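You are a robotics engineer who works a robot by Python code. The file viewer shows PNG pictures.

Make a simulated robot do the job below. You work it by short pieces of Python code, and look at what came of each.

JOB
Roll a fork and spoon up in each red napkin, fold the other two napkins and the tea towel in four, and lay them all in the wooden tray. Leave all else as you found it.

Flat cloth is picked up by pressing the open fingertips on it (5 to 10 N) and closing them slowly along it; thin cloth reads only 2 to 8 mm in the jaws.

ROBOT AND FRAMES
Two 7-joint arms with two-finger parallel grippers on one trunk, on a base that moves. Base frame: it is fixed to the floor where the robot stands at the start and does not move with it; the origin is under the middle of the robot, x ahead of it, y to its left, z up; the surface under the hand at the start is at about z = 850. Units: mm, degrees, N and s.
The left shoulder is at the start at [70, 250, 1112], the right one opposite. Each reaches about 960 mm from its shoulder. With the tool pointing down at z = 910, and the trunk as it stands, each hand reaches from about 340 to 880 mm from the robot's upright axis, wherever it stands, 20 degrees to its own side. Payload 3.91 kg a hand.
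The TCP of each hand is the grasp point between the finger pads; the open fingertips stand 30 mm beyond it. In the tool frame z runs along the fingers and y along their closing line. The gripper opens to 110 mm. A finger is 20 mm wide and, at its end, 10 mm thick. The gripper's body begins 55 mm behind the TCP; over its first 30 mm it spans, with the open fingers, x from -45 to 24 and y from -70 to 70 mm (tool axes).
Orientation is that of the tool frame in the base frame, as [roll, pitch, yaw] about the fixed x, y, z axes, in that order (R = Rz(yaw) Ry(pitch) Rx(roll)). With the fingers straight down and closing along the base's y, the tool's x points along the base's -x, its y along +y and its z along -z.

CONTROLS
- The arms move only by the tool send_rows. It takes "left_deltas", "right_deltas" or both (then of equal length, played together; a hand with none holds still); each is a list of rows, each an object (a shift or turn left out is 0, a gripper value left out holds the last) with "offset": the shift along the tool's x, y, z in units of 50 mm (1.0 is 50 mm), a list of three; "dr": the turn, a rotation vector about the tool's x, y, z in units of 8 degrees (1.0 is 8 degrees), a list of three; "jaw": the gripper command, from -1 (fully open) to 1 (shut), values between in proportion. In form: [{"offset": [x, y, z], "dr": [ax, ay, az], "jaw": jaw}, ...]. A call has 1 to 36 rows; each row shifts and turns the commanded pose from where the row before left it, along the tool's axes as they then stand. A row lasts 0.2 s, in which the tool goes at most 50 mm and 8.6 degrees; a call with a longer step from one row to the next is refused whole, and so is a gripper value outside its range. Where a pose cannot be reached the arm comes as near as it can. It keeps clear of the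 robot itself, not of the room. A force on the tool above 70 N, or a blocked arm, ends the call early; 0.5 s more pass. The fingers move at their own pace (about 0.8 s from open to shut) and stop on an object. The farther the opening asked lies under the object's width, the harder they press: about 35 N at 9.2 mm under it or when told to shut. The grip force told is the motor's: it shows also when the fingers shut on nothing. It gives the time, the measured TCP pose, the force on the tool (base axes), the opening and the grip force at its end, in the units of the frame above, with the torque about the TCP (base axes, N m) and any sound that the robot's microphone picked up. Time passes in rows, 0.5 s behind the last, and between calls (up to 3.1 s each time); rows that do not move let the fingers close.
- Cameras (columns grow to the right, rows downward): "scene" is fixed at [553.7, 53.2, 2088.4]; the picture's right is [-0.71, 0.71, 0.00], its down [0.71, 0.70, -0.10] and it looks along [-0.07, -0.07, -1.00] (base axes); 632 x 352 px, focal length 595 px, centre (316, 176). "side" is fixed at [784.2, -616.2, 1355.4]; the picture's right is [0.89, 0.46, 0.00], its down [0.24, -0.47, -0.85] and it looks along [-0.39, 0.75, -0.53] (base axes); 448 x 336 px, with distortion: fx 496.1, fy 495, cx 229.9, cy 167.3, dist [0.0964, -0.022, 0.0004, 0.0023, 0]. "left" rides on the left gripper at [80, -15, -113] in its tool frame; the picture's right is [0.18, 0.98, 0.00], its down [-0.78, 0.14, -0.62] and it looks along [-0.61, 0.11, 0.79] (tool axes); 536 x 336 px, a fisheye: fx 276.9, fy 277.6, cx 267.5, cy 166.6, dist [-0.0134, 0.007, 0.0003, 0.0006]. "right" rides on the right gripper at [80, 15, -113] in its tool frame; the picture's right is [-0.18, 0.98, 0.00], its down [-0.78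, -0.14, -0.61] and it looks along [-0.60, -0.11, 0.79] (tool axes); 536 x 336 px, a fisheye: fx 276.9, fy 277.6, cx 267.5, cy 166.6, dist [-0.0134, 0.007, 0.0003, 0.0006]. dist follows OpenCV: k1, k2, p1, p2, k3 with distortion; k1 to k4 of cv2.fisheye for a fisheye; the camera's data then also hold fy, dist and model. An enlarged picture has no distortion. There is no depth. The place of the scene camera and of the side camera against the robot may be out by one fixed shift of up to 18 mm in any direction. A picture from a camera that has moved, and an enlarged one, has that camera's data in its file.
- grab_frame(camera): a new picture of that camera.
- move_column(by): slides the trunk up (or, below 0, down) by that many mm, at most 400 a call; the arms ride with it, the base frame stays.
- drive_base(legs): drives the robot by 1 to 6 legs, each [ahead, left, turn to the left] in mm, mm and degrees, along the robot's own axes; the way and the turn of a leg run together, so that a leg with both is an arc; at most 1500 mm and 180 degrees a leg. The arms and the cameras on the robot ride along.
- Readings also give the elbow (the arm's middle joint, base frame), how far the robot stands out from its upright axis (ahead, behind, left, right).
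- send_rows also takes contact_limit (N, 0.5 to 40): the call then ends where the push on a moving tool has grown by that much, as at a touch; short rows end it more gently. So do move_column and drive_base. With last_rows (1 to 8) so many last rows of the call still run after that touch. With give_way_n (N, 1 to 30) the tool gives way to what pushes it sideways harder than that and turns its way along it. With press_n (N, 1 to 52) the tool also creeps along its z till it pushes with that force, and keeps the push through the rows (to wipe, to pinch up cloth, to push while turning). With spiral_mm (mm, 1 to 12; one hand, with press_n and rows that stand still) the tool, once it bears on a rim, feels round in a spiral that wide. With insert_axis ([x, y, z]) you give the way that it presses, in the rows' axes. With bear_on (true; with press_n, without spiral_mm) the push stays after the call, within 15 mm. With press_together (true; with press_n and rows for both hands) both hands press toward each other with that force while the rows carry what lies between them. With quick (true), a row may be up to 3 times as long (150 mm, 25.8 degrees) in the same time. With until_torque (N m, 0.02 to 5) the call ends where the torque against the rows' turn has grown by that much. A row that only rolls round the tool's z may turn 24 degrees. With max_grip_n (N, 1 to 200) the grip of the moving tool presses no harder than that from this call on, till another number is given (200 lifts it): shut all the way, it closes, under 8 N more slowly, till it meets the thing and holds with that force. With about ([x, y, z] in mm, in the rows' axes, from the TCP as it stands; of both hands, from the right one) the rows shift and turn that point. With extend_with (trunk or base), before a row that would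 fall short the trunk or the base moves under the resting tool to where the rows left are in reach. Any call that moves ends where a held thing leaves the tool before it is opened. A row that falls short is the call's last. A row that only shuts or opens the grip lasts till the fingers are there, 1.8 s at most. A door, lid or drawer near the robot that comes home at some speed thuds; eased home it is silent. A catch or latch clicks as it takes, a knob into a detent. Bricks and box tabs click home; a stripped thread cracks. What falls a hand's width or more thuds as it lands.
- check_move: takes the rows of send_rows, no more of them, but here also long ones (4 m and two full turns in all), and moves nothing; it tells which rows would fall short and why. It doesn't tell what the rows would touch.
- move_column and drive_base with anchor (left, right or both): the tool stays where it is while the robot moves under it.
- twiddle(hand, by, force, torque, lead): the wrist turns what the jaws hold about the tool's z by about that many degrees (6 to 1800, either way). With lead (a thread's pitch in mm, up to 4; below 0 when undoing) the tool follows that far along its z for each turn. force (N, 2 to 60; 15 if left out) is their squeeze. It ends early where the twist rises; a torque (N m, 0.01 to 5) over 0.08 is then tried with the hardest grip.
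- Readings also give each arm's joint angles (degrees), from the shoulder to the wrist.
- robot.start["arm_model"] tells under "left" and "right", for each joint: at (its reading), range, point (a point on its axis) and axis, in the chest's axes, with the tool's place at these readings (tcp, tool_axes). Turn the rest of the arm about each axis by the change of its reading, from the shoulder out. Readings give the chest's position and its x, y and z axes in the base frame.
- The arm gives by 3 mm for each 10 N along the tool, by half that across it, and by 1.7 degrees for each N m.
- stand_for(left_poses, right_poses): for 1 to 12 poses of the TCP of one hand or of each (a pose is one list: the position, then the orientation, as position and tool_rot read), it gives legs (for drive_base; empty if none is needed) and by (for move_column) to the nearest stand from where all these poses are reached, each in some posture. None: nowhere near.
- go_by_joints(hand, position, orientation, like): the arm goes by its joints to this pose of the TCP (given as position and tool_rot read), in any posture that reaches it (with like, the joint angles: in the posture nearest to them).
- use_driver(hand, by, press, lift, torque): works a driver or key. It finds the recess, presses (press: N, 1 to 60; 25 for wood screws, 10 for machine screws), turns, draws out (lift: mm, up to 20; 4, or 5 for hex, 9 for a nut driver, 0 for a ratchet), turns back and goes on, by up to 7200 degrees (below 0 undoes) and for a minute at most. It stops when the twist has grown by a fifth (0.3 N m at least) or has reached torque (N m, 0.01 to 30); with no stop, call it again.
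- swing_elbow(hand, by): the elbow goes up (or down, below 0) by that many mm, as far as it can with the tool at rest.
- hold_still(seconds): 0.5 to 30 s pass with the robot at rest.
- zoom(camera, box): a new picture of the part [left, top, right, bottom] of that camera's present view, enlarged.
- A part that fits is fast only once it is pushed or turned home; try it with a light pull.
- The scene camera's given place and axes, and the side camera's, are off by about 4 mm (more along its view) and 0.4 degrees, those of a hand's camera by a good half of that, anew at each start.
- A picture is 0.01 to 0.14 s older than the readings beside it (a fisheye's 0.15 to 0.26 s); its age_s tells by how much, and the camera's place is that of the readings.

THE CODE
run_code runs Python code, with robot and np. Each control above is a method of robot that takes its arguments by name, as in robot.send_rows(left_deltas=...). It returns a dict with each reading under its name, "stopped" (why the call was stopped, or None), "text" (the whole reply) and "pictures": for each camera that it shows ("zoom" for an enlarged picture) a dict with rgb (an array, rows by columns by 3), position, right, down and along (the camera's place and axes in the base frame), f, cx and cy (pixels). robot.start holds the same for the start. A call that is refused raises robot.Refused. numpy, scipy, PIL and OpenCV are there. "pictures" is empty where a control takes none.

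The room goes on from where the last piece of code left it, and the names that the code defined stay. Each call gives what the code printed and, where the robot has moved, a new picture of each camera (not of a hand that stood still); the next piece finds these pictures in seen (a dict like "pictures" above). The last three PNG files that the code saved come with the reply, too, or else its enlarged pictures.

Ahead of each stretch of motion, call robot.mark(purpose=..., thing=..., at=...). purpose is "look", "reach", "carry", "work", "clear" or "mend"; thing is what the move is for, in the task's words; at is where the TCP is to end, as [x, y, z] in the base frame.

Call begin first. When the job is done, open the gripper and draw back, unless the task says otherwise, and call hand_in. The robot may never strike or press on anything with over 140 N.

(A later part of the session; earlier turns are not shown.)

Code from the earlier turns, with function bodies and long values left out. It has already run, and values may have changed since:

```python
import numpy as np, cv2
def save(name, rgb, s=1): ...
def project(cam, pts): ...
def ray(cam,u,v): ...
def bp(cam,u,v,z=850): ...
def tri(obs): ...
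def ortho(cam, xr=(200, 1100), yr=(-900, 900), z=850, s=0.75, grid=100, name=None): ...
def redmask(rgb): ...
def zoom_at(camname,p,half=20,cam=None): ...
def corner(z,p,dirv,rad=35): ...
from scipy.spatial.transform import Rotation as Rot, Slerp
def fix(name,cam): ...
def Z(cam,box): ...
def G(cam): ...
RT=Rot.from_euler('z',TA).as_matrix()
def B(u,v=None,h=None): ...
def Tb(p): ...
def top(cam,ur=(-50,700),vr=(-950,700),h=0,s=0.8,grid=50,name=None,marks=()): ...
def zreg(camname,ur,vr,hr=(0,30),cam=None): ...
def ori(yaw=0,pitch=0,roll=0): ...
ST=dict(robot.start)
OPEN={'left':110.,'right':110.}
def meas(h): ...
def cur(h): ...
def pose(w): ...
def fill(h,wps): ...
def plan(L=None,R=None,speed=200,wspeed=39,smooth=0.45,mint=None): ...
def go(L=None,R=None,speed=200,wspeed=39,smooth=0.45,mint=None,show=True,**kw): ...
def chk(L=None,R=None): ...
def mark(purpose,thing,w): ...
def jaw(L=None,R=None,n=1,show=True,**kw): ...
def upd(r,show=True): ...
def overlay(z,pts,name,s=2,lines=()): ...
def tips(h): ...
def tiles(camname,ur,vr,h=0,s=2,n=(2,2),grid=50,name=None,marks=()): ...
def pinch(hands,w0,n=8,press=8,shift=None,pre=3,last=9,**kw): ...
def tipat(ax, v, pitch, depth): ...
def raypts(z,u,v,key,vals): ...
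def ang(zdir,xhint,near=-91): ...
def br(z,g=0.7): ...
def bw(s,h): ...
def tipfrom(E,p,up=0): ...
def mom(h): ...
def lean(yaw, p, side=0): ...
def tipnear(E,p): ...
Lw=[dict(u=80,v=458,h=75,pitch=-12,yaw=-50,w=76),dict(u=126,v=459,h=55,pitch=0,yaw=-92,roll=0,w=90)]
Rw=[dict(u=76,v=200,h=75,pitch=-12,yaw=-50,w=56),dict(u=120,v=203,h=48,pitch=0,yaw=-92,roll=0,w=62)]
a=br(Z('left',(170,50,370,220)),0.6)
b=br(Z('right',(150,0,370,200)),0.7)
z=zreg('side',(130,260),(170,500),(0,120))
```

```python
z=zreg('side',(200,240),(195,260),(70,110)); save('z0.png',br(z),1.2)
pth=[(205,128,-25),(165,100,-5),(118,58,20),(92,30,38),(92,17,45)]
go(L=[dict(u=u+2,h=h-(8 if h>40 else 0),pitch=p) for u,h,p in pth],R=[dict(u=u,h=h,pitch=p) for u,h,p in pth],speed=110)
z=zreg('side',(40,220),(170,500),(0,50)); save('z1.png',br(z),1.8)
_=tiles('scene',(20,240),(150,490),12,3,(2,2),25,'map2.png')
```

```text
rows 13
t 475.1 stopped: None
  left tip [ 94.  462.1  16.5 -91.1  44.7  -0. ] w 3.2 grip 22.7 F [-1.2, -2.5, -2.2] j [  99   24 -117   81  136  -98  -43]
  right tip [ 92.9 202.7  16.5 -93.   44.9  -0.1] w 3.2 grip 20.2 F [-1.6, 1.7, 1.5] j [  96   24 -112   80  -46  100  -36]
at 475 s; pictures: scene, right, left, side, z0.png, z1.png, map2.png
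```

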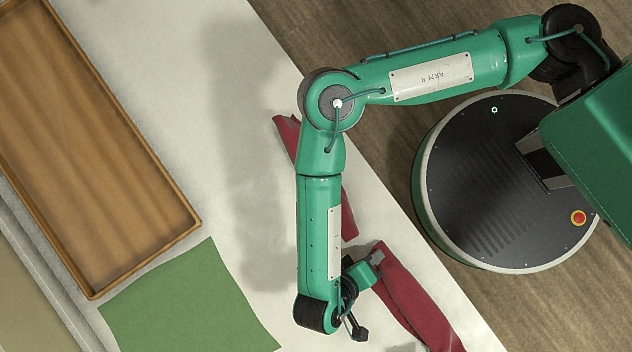

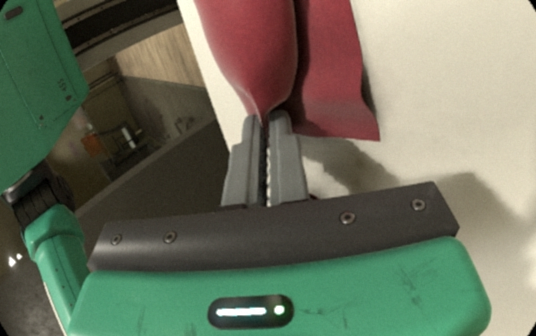

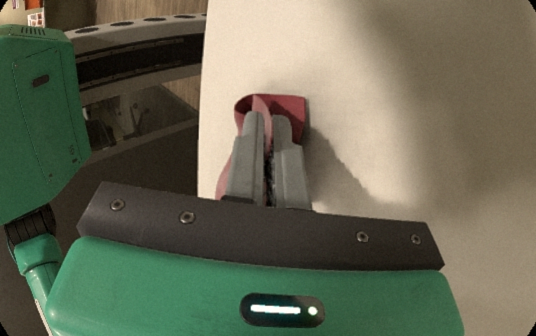

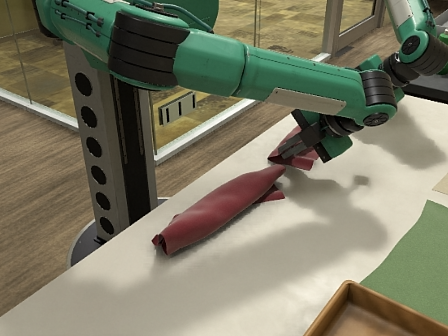

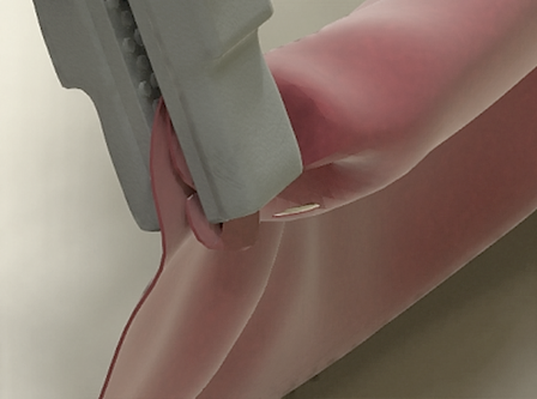

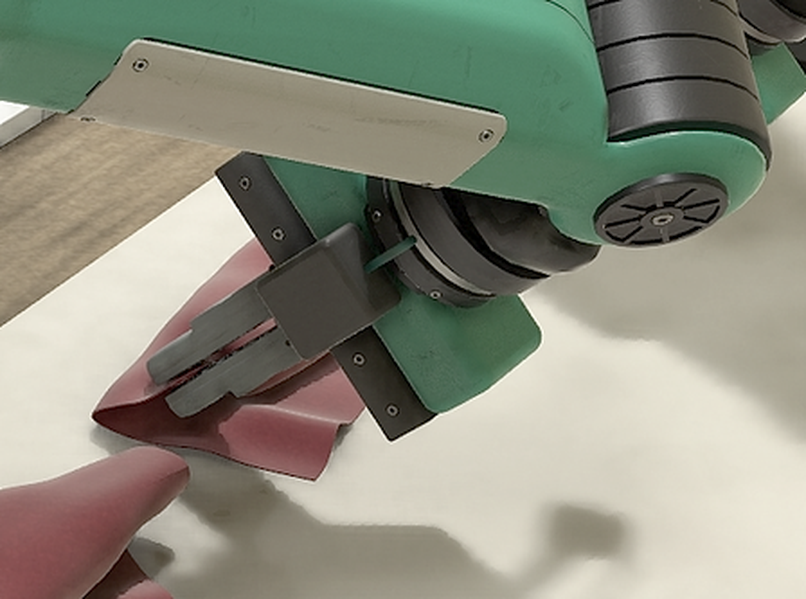

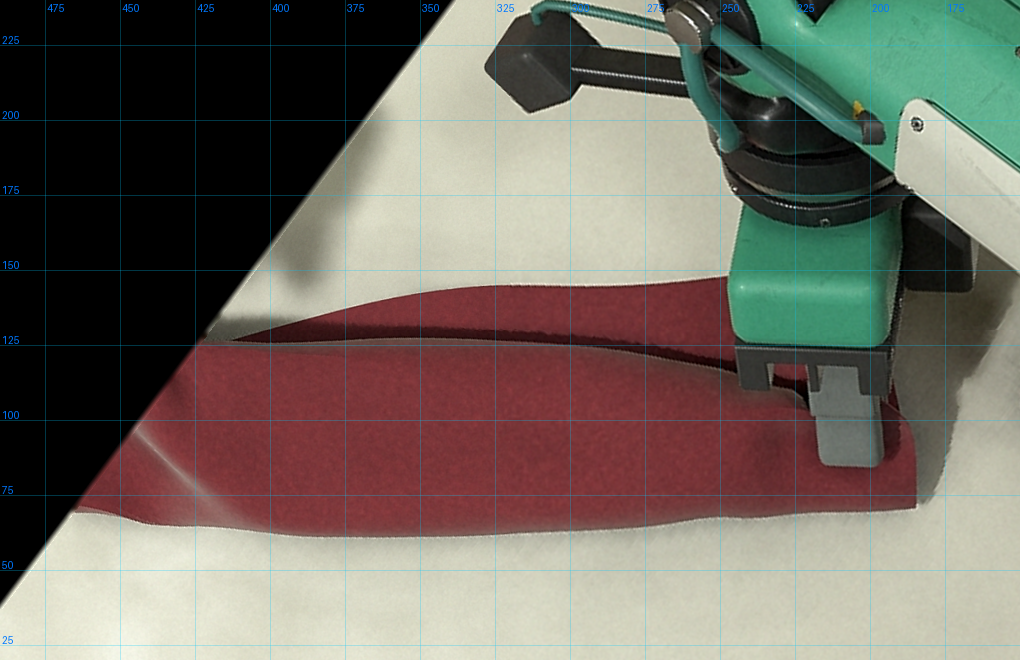

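```python
go(L=[dict(u=99,h=19)],R=[dict(u=106,h=20)],speed=50,smooth=0.2,show=False)
OPEN['left']=3; OPEN['right']=3
mark('clear','left red napkin',(170,190,105,-92,20,0))
go(L=[dict(w=24,h=23,du=6),dict(u=148,h=64,w=32),dict(h=115,v=490,u=190,pitch=18,w=44)],R=[dict(w=24,h=24,du=6),dict(u=152,h=64,w=32),dict(h=115,v=160,u=200,pitch=18,w=44)],speed=130,mint=[0.7,0.3,0.3],smooth=0.3)
z=zreg('side',(40,220),(170,500),(0,50)); save('z1.png',br(z),1.8)
_=tiles('scene',(20,240),(150,490),12,3,(2,2),25,'map2.png')
zl=G('left'); _=top(dict(zl,rgb=br(zl,0.6)),(20,240),(300,520),12,3,25,'t.png')
```

```text
rows 11
t 479.3 stopped: None
  left tip [190.7 490.6 114.9 -91.3  18.3  -0.2] w 42.4 grip 0.1 F [-0.7, -0.4, -0.5] j [ 111   27 -114   80  124  -92  -45]
  right tip [199.3 160.1 115.1 -93.1  18.   -0.1] w 43.2 grip 0.1 F [-1.4, 0.1, 0.7] j [ 108   28 -110   78  -59   95  -41]
at 479 s; pictures: scene, right, left, side, z1.png, map2.png, t.png
```

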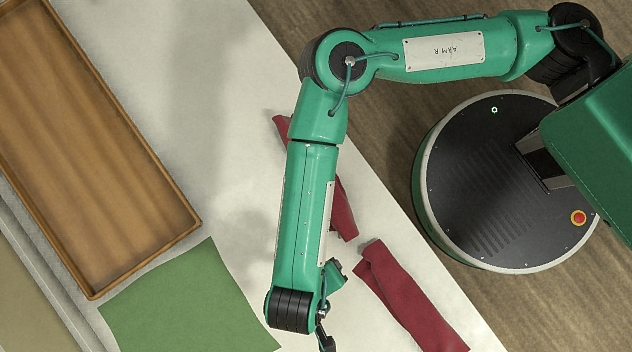

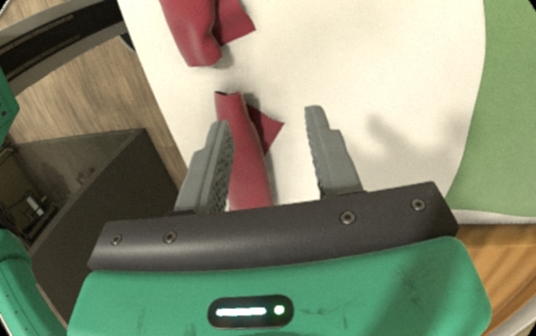

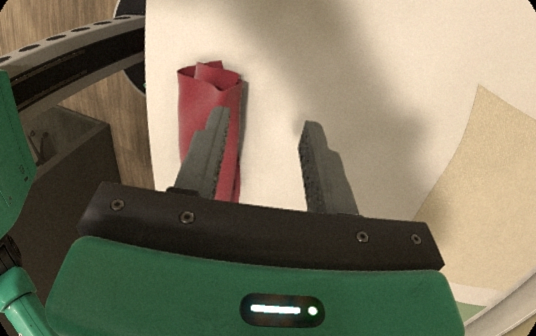

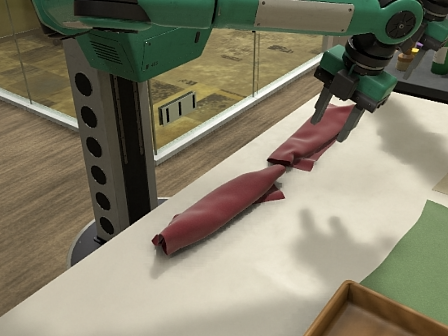

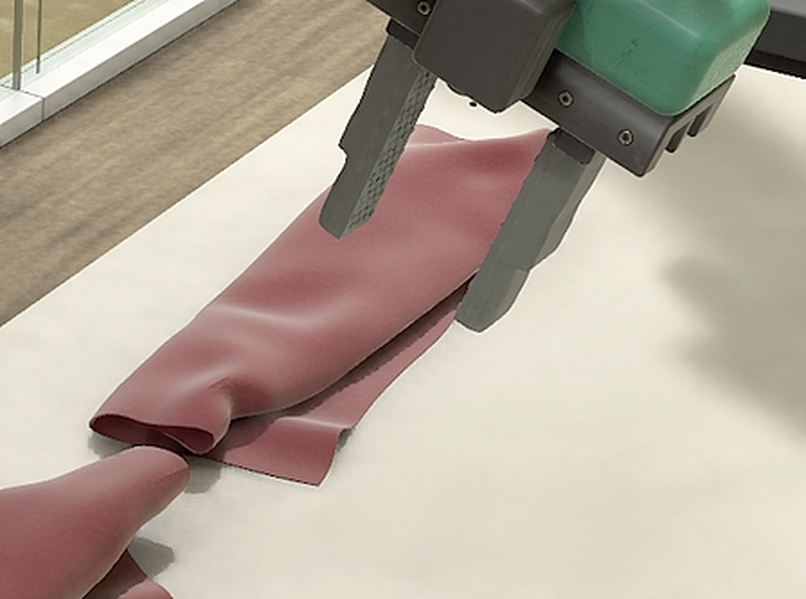

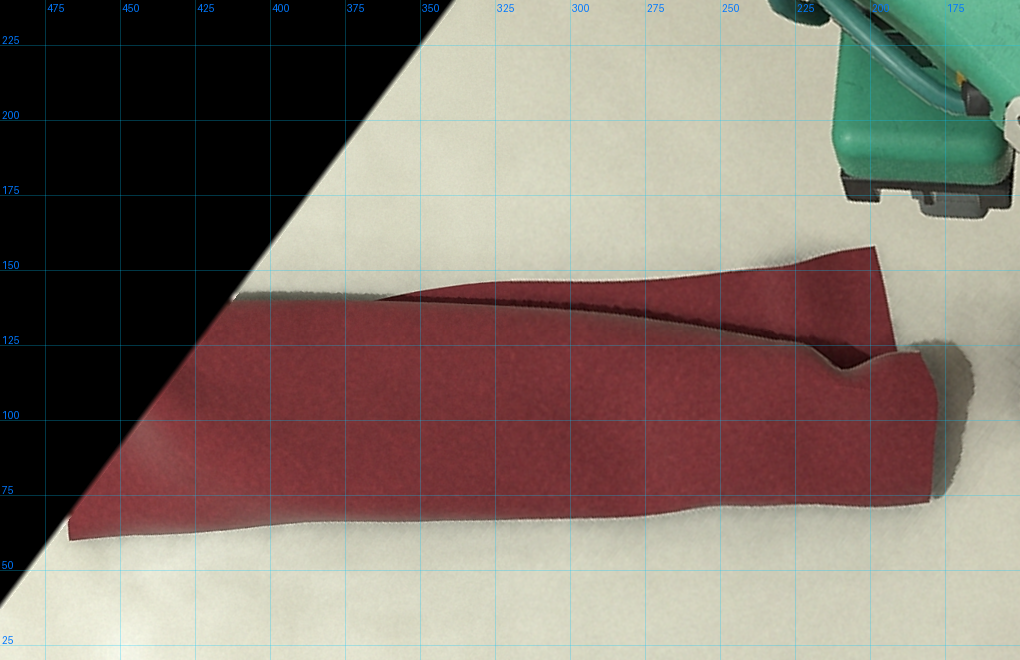

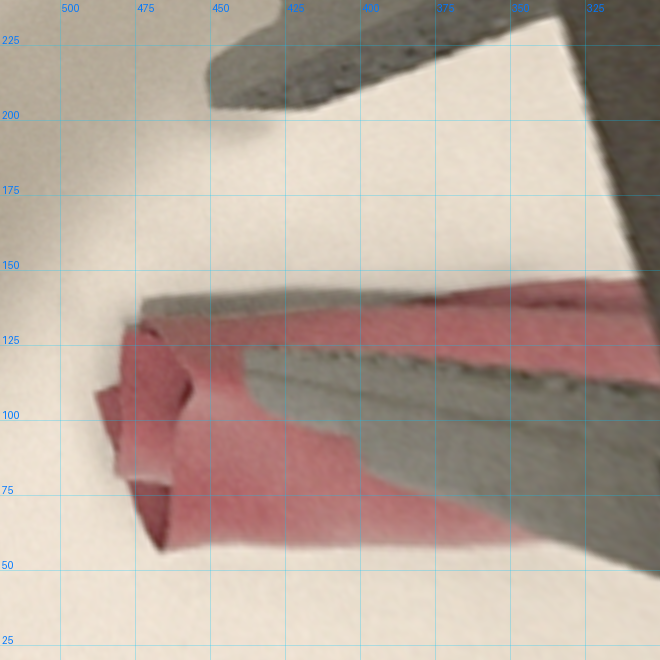

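```python
zl=G('left'); a=top(dict(zl,rgb=br(zl,0.8)),(300,700),(180,640),0,1.8,50)
zr=G('right'); b=top(zr,(300,700),(-100,360),0,1.8,50)
save('t.png',np.hstack([a,b]))
_=tiles('scene',(300,680),(-100,320),0,2.2,(2,2),50,'map.png')
_=tiles('side',(300,500),(-100,560),0,2,(1,3),50,'map2.png')
def P(u,v,h,yaw=0,pitch=0,roll=0):
    p,R=pose(np.array([u,v,h,yaw,pitch,roll],float)); return [*p.round(1).tolist(),*Rot.from_matrix(R).as_euler('xyz',degrees=True).round(1).tolist()]
print(robot.stand_for(left_poses=[P(502,515,0,-90),P(502,515,150,-90),P(230,515,10,-90,-45),P(245,398,3,0,-22)],right_poses=[P(502,280,0,-90),P(502,280,150,-90),P(230,280,10,-90,-45),P(355,398,3,0,22)])['text'])
```

```text
legs: [[375.0, -75.0, 0.0]]
by: 200.0
at 479 s; pictures: scene, side, t.png, map.png, map2.png
```

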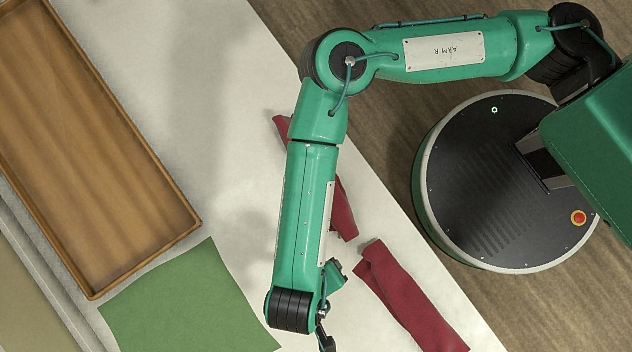

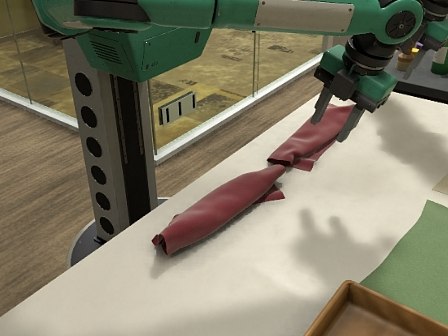

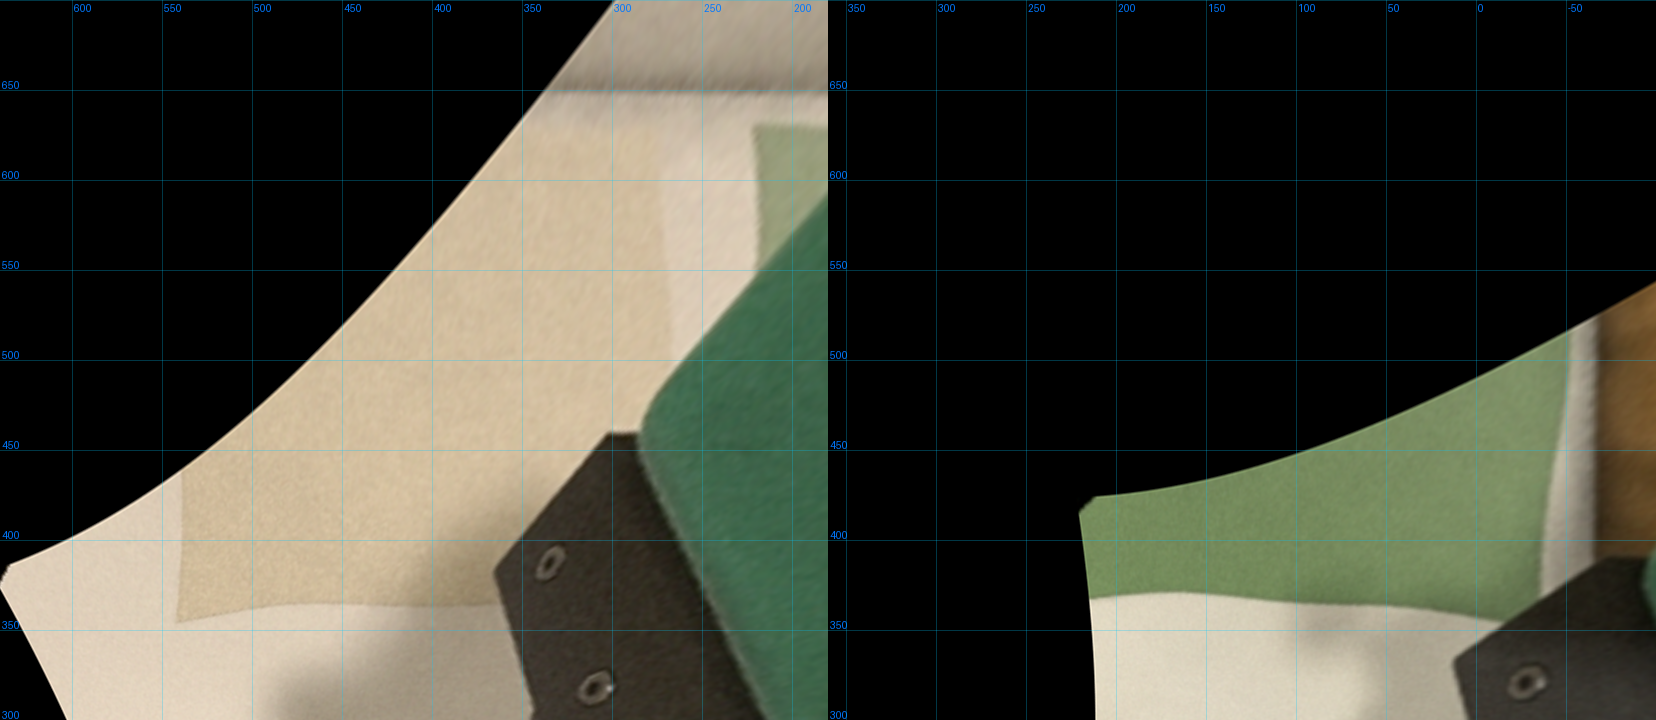

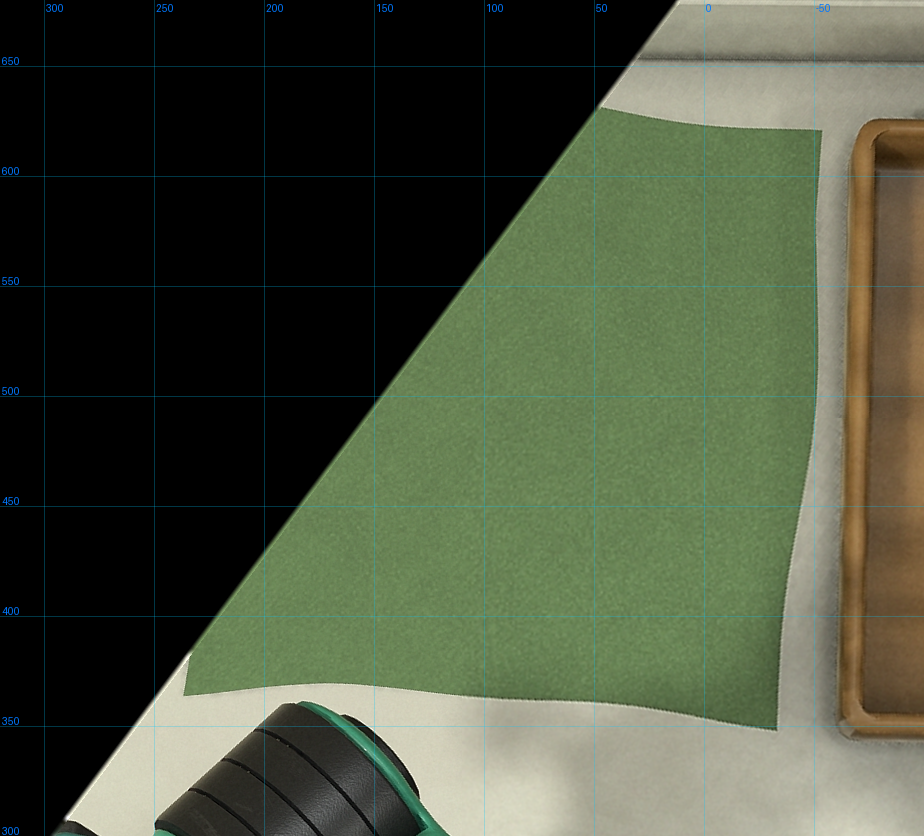

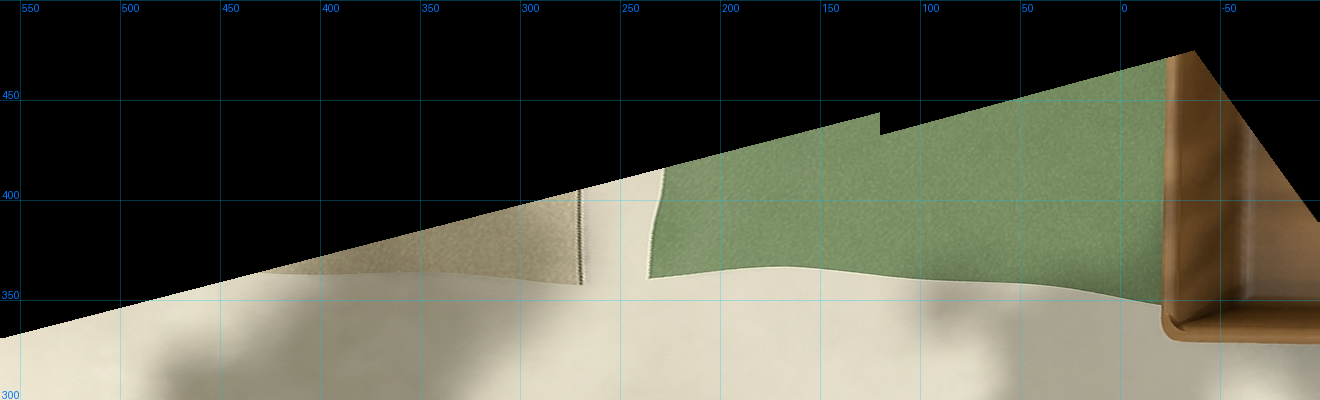

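```python
print(ST['left_position'],ST['left_tool_rot'],P(*cur('left')[:6]))
def sf(L=None,R=None):
    a={}
    if L: a['left_poses']=[P(*x) for x in L]
    if R: a['right_poses']=[P(*x) for x in R]
    t=robot.stand_for(**a)['text'].replace('\n',' '); print(t); return t
sf([(497,523,0,-90)],[(497,285,0,-90)])
sf([(497,523,0,-90)])
sf(None,[(497,285,0,-90)])
sf([(230,523,10,-90,-45)],[(230,285,10,-90,-45)])
sf([(245,398,3,0,-22)],[(355,398,3,0,22)])
print(ST['trunk travel left (down, up)'],ST['chest position'])
```

```text
[641.9, 456.7, 993.4] [-161.7, 0.6, 80.5] [641.9, 456.7, 993.4, -161.7, 0.6, 80.5]
legs: [[300.0, 0.0, 0.0]] by: 0.0
legs: [[225.0, -75.0, 0.0]] by: 0.0
legs: [[300.0, 0.0, 0.0]] by: 0.0
legs: [] by: 0.0
legs: [[225.0, 75.0, 0.0]] by: 0.0
[-547.0, 393.0] [8.2, 386.2, 1112.7]
at 479 s; pictures: scene, side
```

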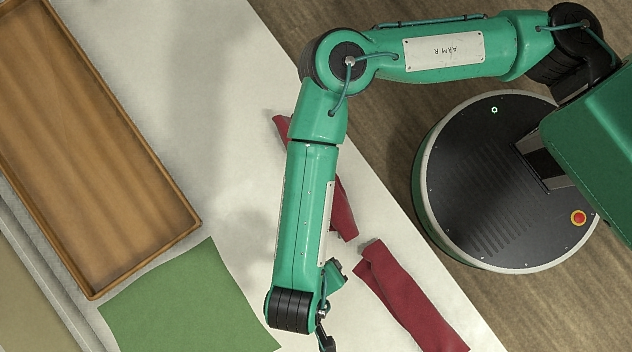

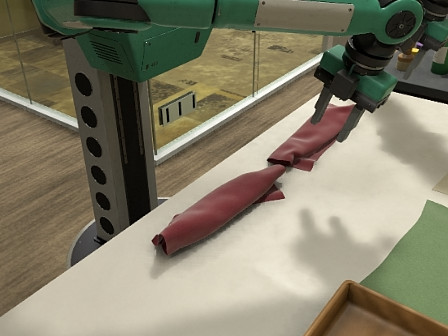

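```python
def basepos(): 
    x,y,a=ST['robot x, y, heading']; t=Tb([x,y,850]); return np.array([t[0],t[1],a+8.3])
def chkat(ub,vb,L=None,R=None):
    b=basepos(); d=np.array([ub-b[0],vb-b[1]])
    def sh(W):
        if W is None: return None
        return [None if w is None else {k:(x-d[0] if k=='u' else x-d[1] if k=='v' else x) for k,x in w.items()} for w in W]
    return chk(sh(L),sh(R))
def driveto(ub,vb,ang_=0,**kw):
    b=basepos(); a=np.radians(b[2]); d=np.array([ub-b[0],vb-b[1]]); leg=[float(d[0]*np.cos(a)+d[1]*np.sin(a)),float(-d[0]*np.sin(a)+d[1]*np.cos(a)),float(ang_-b[2])]
    r=upd(robot.drive_base(legs=[leg],**kw)); print('base',basepos().round(1)); return r
for ub in(-340,-315,-290):
    print(ub)
    chkat(ub,404,[dict(u=497,v=523,h=60,yaw=-90,pitch=0),dict(h=0),dict(u=470,h=150),dict(u=360,h=125,pitch=-30),dict(u=230,h=15,pitch=-45)],[dict(u=497,v=285,h=60,yaw=-90,pitch=0),dict(h=0),dict(u=470,h=150),dict(u=360,h=125,pitch=-30),dict(u=230,h=15,pitch=-45)])
    chkat(ub,404,[dict(u=200,v=500,h=100,yaw=-40,pitch=-22),dict(u=245,v=404,h=3,yaw=0)],[dict(u=355,v=300,h=100,yaw=-40,pitch=22),dict(u=355,v=404,h=3,yaw=0)])
```

```text
-340
left hand would fall short: row 1, 2 (row 1: the arm is stretched; short by 4.0 mm and 0.0 degrees; another posture of the arm reaches the last pose; with extend_with the robot looks for a place from which the rows are in reach)
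right hand would fall short: row 1, 2 (row 1: the arm is stretched; short by 6.0 mm and 0.0 degrees; another posture of the arm reaches the last pose; with extend_with the robot looks for a place from which the rows are in reach)
every row is in reach
-315
every row is in reach
every row is in reach
-290
every row is in reach
every row is in reach
at 479 s; pictures: scene, side
```

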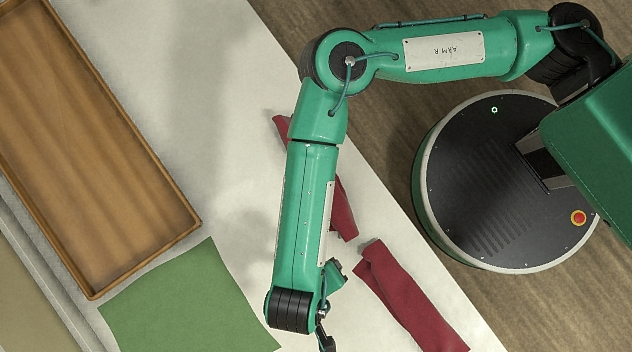

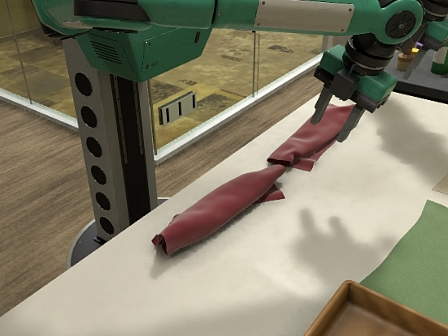

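```python
mark('reach','cream napkin',(496,523,0,-90,0,0))
driveto(-300,404,0)
Lw=[dict(u=470,v=528,h=100,yaw=-90,pitch=0,roll=0,w=53),dict(u=495,v=523,h=70)]
Rw=[dict(u=470,v=280,h=100,yaw=-90,pitch=0,roll=0,w=53),dict(u=497,v=285,h=70)]
r=chk(Lw,Rw)
if 'every row' in r['text']:
    go(L=Lw,R=Rw,speed=170)
    zl=G('left'); a=top(zl,(330,670),(400,620),0,2.5,25,marks=tips('left'))
    zr=G('right'); b=top(zr,(330,670),(200,420),0,2.5,25,marks=tips('right'))
    save('t.png',np.clip((np.hstack([a,b]).astype(float)-110)*2,0,255))
```

```text
t 481.1 stopped: None
  left tip [313.6 573.9 113.9 -90.9  18.4  -0.3] w 42.4 grip 0.1 F [-0.7, -0.5, -0.9] j [ 111   27 -114   80  124  -92  -45]
  right tip [324.6 243.6 114.  -92.6  18.2  -0.2] w 43.2 grip 0.1 F [-1.5, 0.2, 1.0] j [ 108   28 -110   78  -59   95  -41]
base [-297.6  412.7    0.5]
every row is in reach
rows 8
t 483.2 stopped: None
  left tip [494.1 522.5  70.4 -90.    0.1   0.1] w 52.4 grip 0.1 F [-0.4, 0.0, -0.1] j [ 101    8 -114   42  114  -83  -59]
  right tip [496.9 284.8  70.7 -90.1  -0.1  -0. ] w 53.2 grip 0.1 F [-1.3, 0.2, 0.1] j [  99   10 -109   44  -71   85  -58]
at 483 s; pictures: scene, right, left, side, t.png
```

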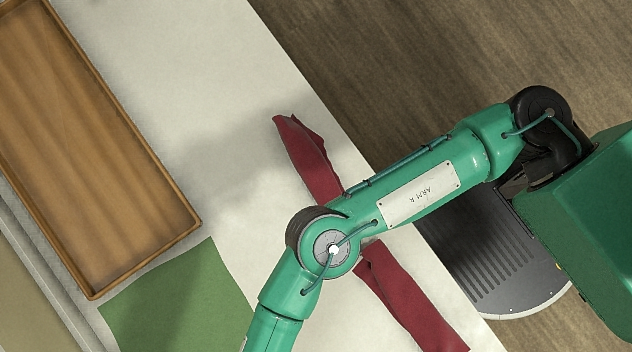

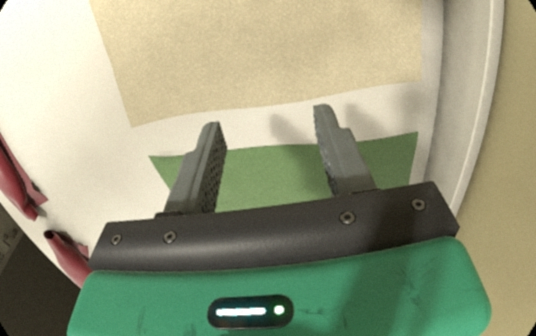

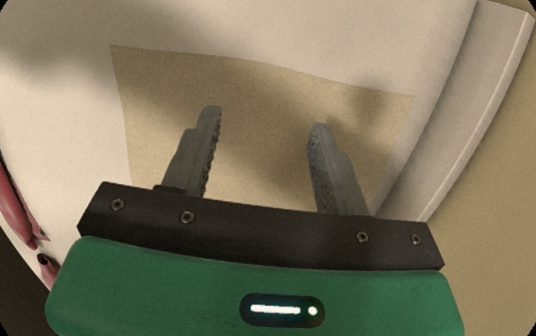

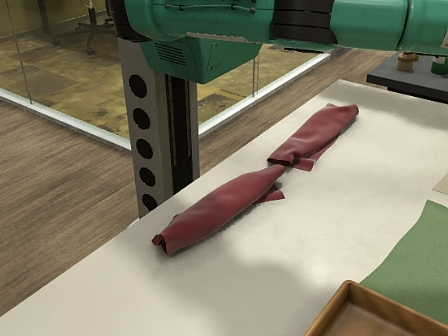

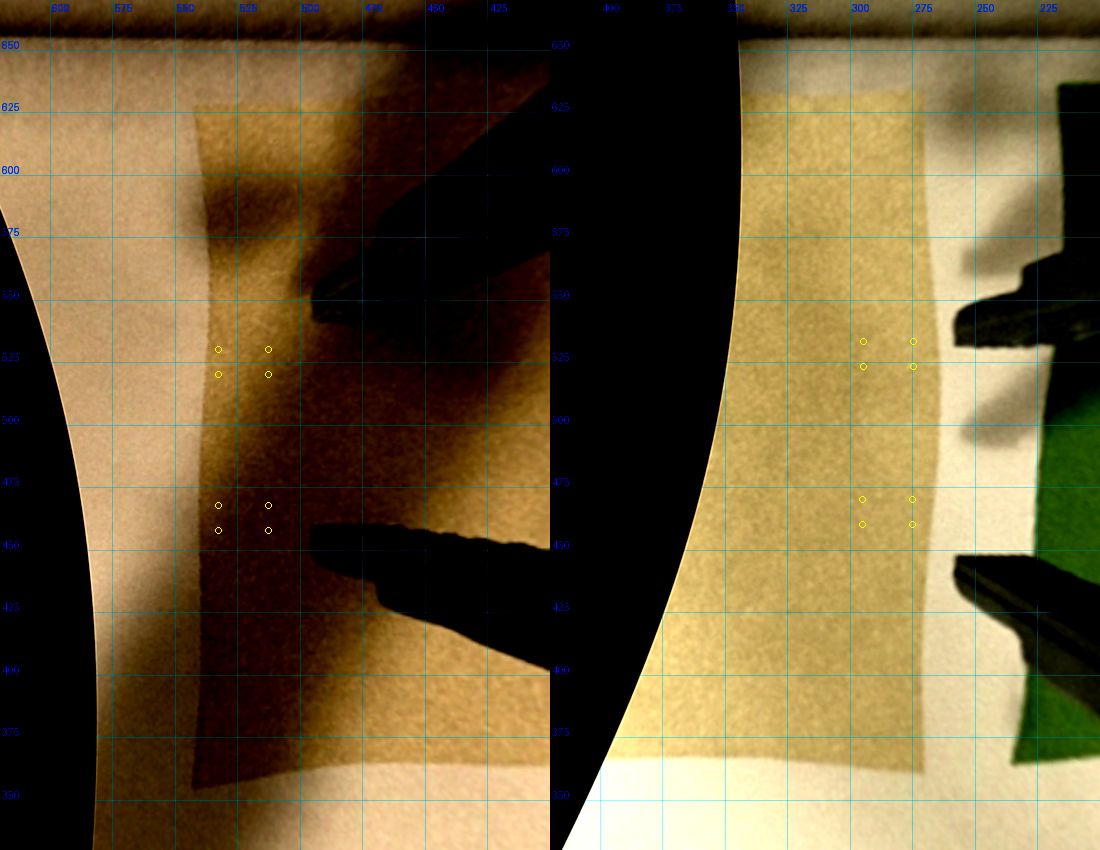

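```python
go(L=[dict(u=495.5,v=521,h=2)],R=[dict(u=502,v=282,h=1)],speed=90,smooth=0.3,show=False)
def pinch2(hands,w0,n=8,press=8,shift=None,pre=3,last=9,**kw):
    # as pinch, but each closing row also moves a hair, so that the rows flow
    a={}
    for h in hands:
        p,R=meas(h); d=np.zeros(3) if not shift or h not in shift else R.T@(RT@np.array([*shift[h],0.]))
        w=w0[h] if isinstance(w0,dict) else w0
        ws=list(np.linspace(w,last,n)[1:])+[0.]
        rows=[{'offset':[0,0,0]} for _ in range(pre+n+1)]
        for i in range(n):
            rows[pre+i]['offset']=(d/n/50).tolist(); rows[pre+i]['jaw']=float(1-ws[i]/55)
        a[h+'_deltas']=rows; OPEN[h]=0.
    return upd(robot.send_rows(**a,press_n=press,**kw))
pinch(['left','right'],53,n=5,press=8,pre=3,last=12,max_grip_n=25)
a=Z('left',(120,0,420,220))['rgb']; b=Z('right',(120,0,420,220))['rgb']; save('z.png',np.hstack([a,b]),1.1)
```

```text
t 493.4 stopped: None
  left tip [496.3 519.9  -0.1 -90.   -0.1  -0.1] w 2.3 grip 22.0 F [0.0, -1.5, 7.8] j [  95    6 -115   41  112  -78  -60]
  right tip [501.6 282.4  -1.7 -90.   -0.2   0.1] w 2.2 grip 21.4 F [-1.5, 0.7, 8.0] j [  93    9 -110   41  -73   80  -60]
at 493 s; pictures: scene, right, left, side, z.png
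```

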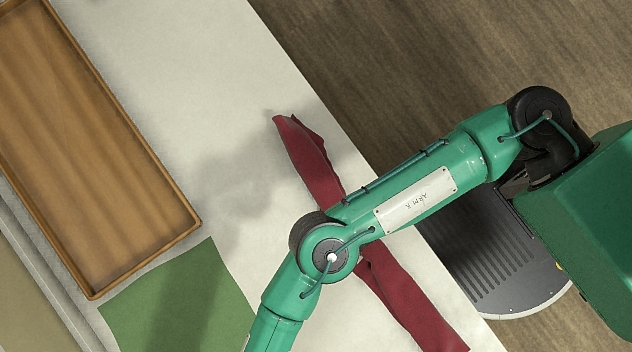

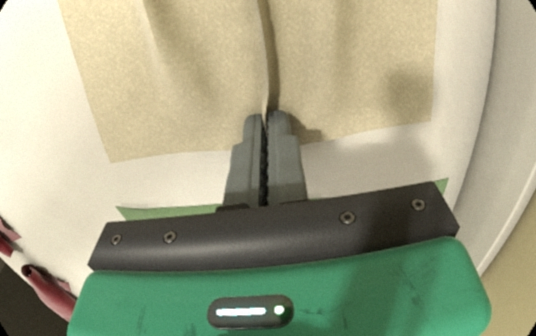

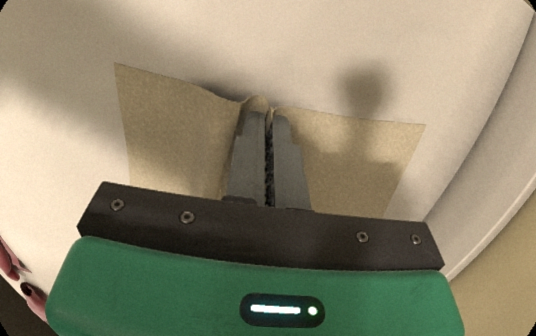

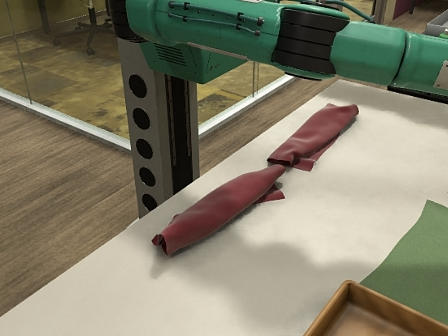

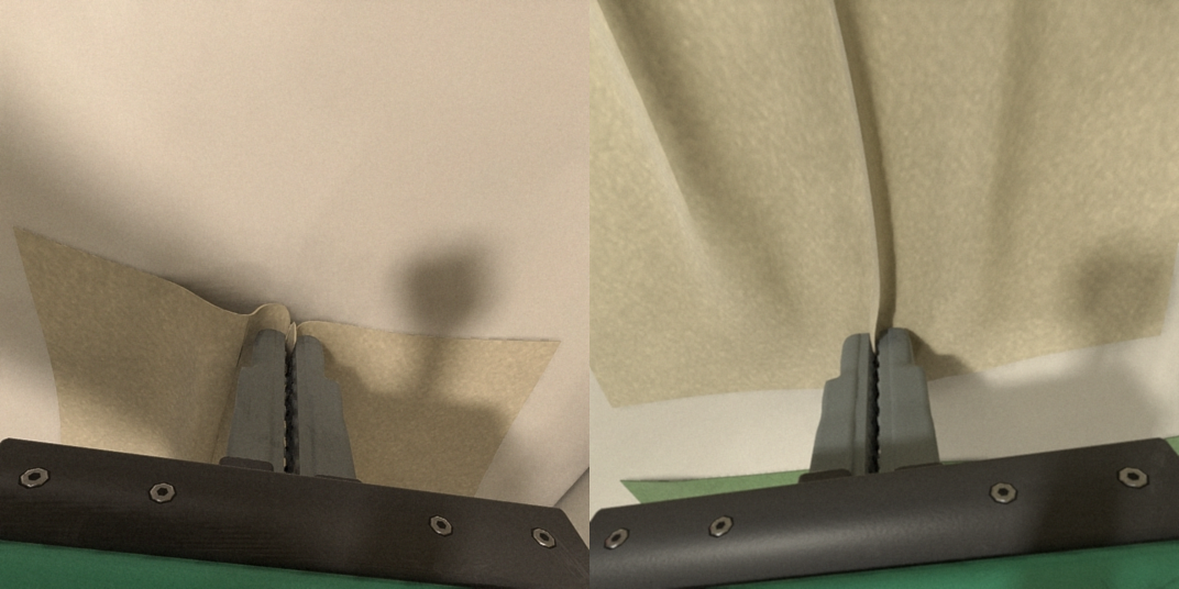

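```python
mark('work','cream napkin',(385,522,145,-90,-25,0))
go(L=[dict(u=490,h=90,v=521,pitch=-6),dict(u=455,h=145,pitch=-18),dict(u=385,h=145,pitch=-28)],R=[dict(u=494,h=90,v=281,pitch=-6),dict(u=457,h=145,pitch=-18),dict(u=385,h=145,pitch=-28)],speed=130)
z=zreg('side',(340,420),(260,540),(0,160)); save('z1.png',z['rgb'],1.5)
a=Z('left',(120,0,420,220))['rgb']; b=Z('right',(120,0,420,220))['rgb']; save('z.png',np.hstack([a,b]),1.1)
```

```text
rows 12
t 496.1 stopped: None
  left tip [384.1 521.2 140.4 -90.  -27.7  -0.1] w 2.3 grip 21.1 F [-0.8, -2.4, 1.2] j [ 122   26 -122   99   89  -60  -18]
  right tip [384.9 280.4 140.7 -89.8 -27.8   0.1] w 2.2 grip 21.1 F [0.6, 2.4, 0.0] j [ 116   31 -114  100  -96   66  -19]
at 497 s; pictures: scene, right, left, side, z1.png, z.png
```

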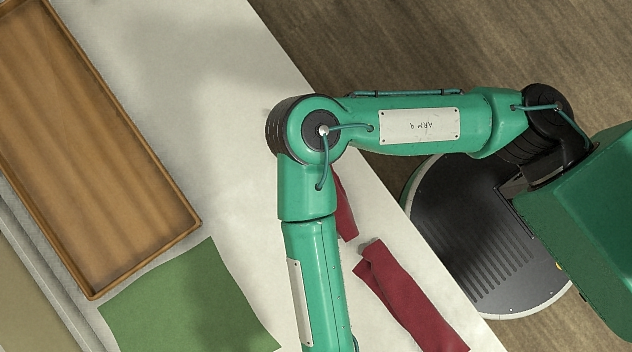

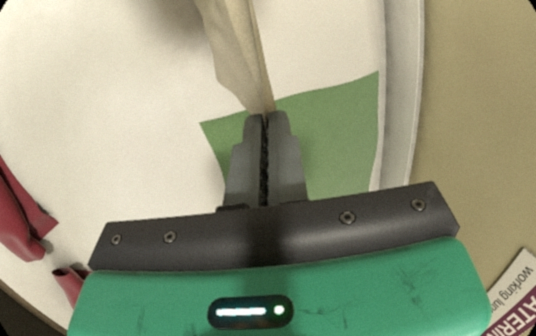

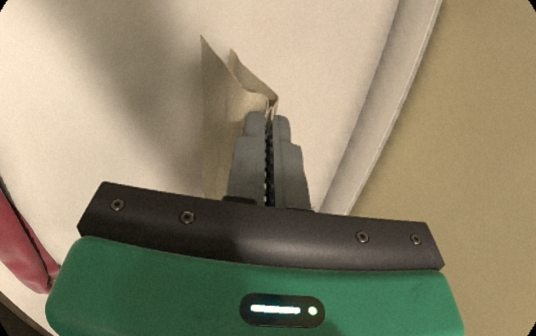

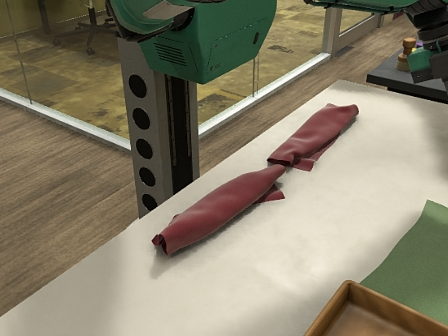

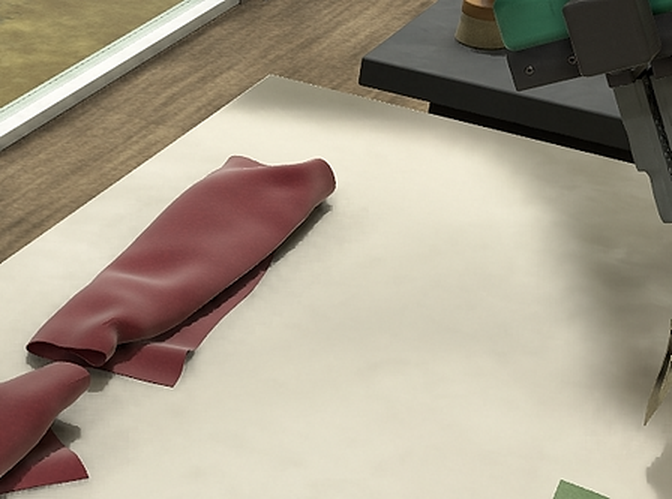

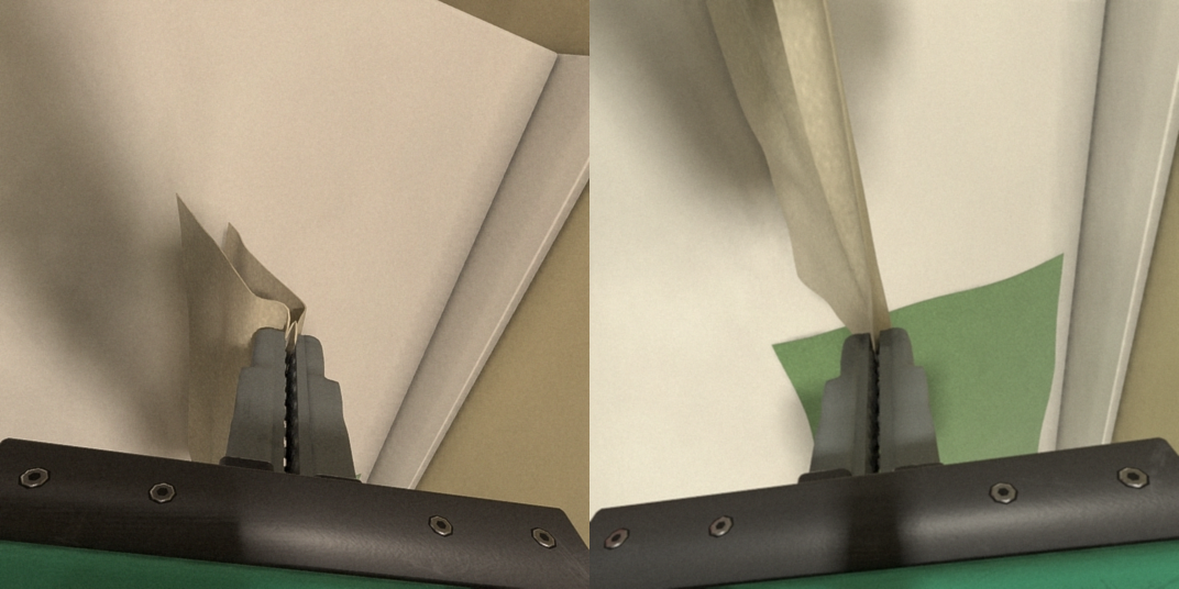

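```python
pth=[(392,124,-30),(345,102,-33),(280,45,-35),(250,15,-35)]
go(L=[dict(u=u,h=h,pitch=p) for u,h,p in pth],R=[dict(u=u,h=h,pitch=p,v=281) for u,h,p in pth],speed=110)
zl=G('left'); a=top(zl,(190,420),(400,600),1,3,25,marks=tips('left'))
zr=G('right'); b=top(zr,(190,420),(220,420),1,3,25,marks=tips('right'))
save('t.png',np.hstack([a,b]))
z=zreg('side',(200,400),(260,540),(0,30)); save('z1.png',z['rgb'],1.5)
```

```text
rows 12
t 499.6 stopped: None
  left tip [250.8 521.6  14.5 -90.2 -35.1  -0. ] w 2.3 grip 21.9 F [-0.9, -2.3, 1.6] j [ 112   29 -126  127   52  -65   20]
  right tip [250.5 281.3  14.5 -90.1 -35.   -0.1] w 2.2 grip 21.1 F [0.7, 3.0, 0.2] j [ 108   34 -122  128 -129   69   16]
at 500 s; pictures: scene, right, left, side, t.png, z1.png
```

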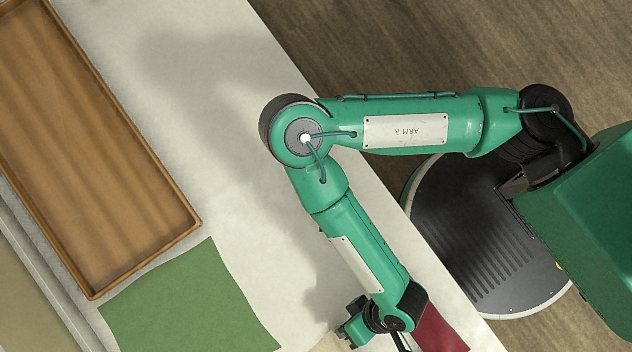

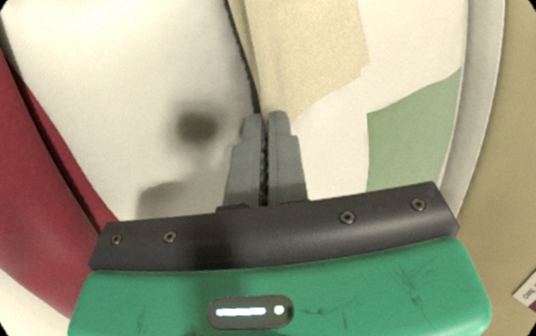

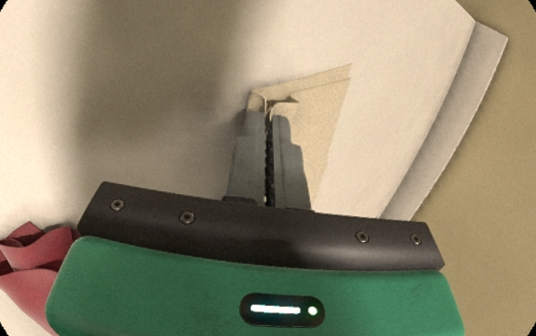

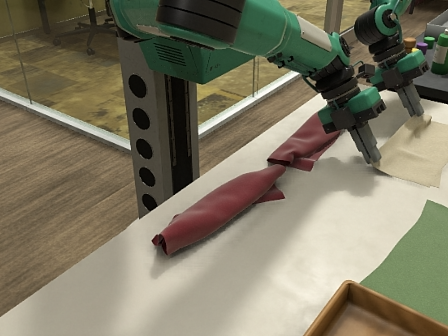

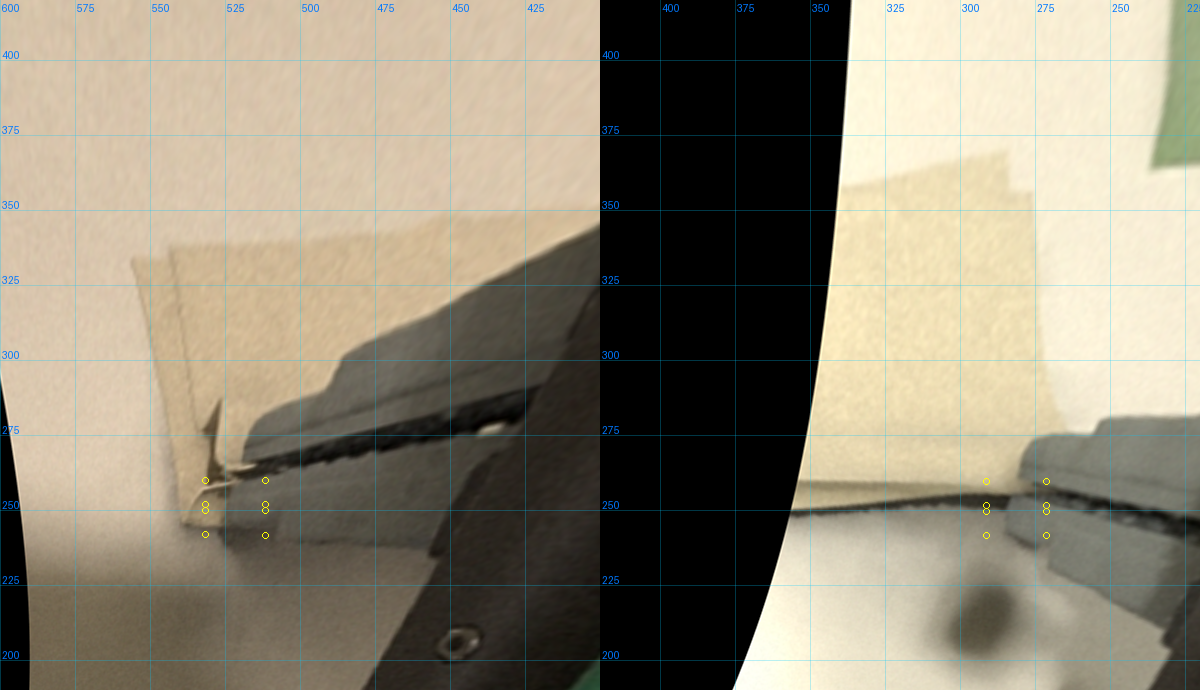

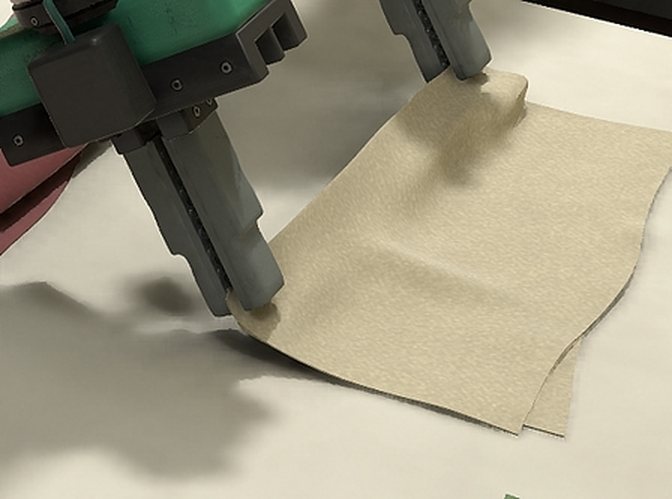

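```python
go(L=[dict(u=232,h=13)],R=[dict(u=246,h=13)],speed=50,smooth=0.2,show=False)
mark('clear','cream napkin',(205,281,55,-90,-35,0))
go(L=[dict(w=18,h=16,du=-3),dict(u=200,h=56,w=26)],R=[dict(w=18,h=16,du=-3),dict(u=212,h=56,w=26)],speed=110,mint=[0.5,0.3],smooth=0.25,show=False)
Lw=[dict(u=205,v=500,h=85,yaw=-50,pitch=-26,w=45),dict(u=225,v=408,h=55,yaw=0,pitch=-22,roll=0,w=53)]
Rw=[dict(u=300,v=300,h=90,yaw=-50,pitch=0,w=45),dict(u=345,v=404,h=55,yaw=0,pitch=22,roll=0,w=53)]
r=chk(Lw,Rw)
if 'every row' in r['text']:
    mark('reach','cream napkin',(340,404,3,0,22,0))
    go(L=Lw,R=Rw,speed=150)
    zl=G('left'); a=top(zl,(180,400),(240,580),1,2.5,25,marks=tips('left'))
    zr=G('right'); b=top(zr,(180,400),(240,580),1,2.5,25,marks=tips('right'))
    save('t.png',np.hstack([a,b]))
    z=zreg('side',(200,400),(260,540),(0,30)); save('z1.png',z['rgb'],1.5)
```

```text
every row is in reach
rows 17
t 506.3 stopped: None
  left tip [224.6 408.6  55.    0.2 -21.9   0.1] w 53.4 grip 0.1 F [-0.6, 0.2, 1.1] j [ 106   18 -106  116   76  -76  100]
  right tip [345.6 405.1  55.6   0.4  22.2  -0.1] w 51.4 grip 0.1 F [-1.6, 0.0, 1.0] j [  96    6 -103   57  -61   97 -130]
at 506 s; pictures: scene, right, left, side, t.png, z1.png
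```

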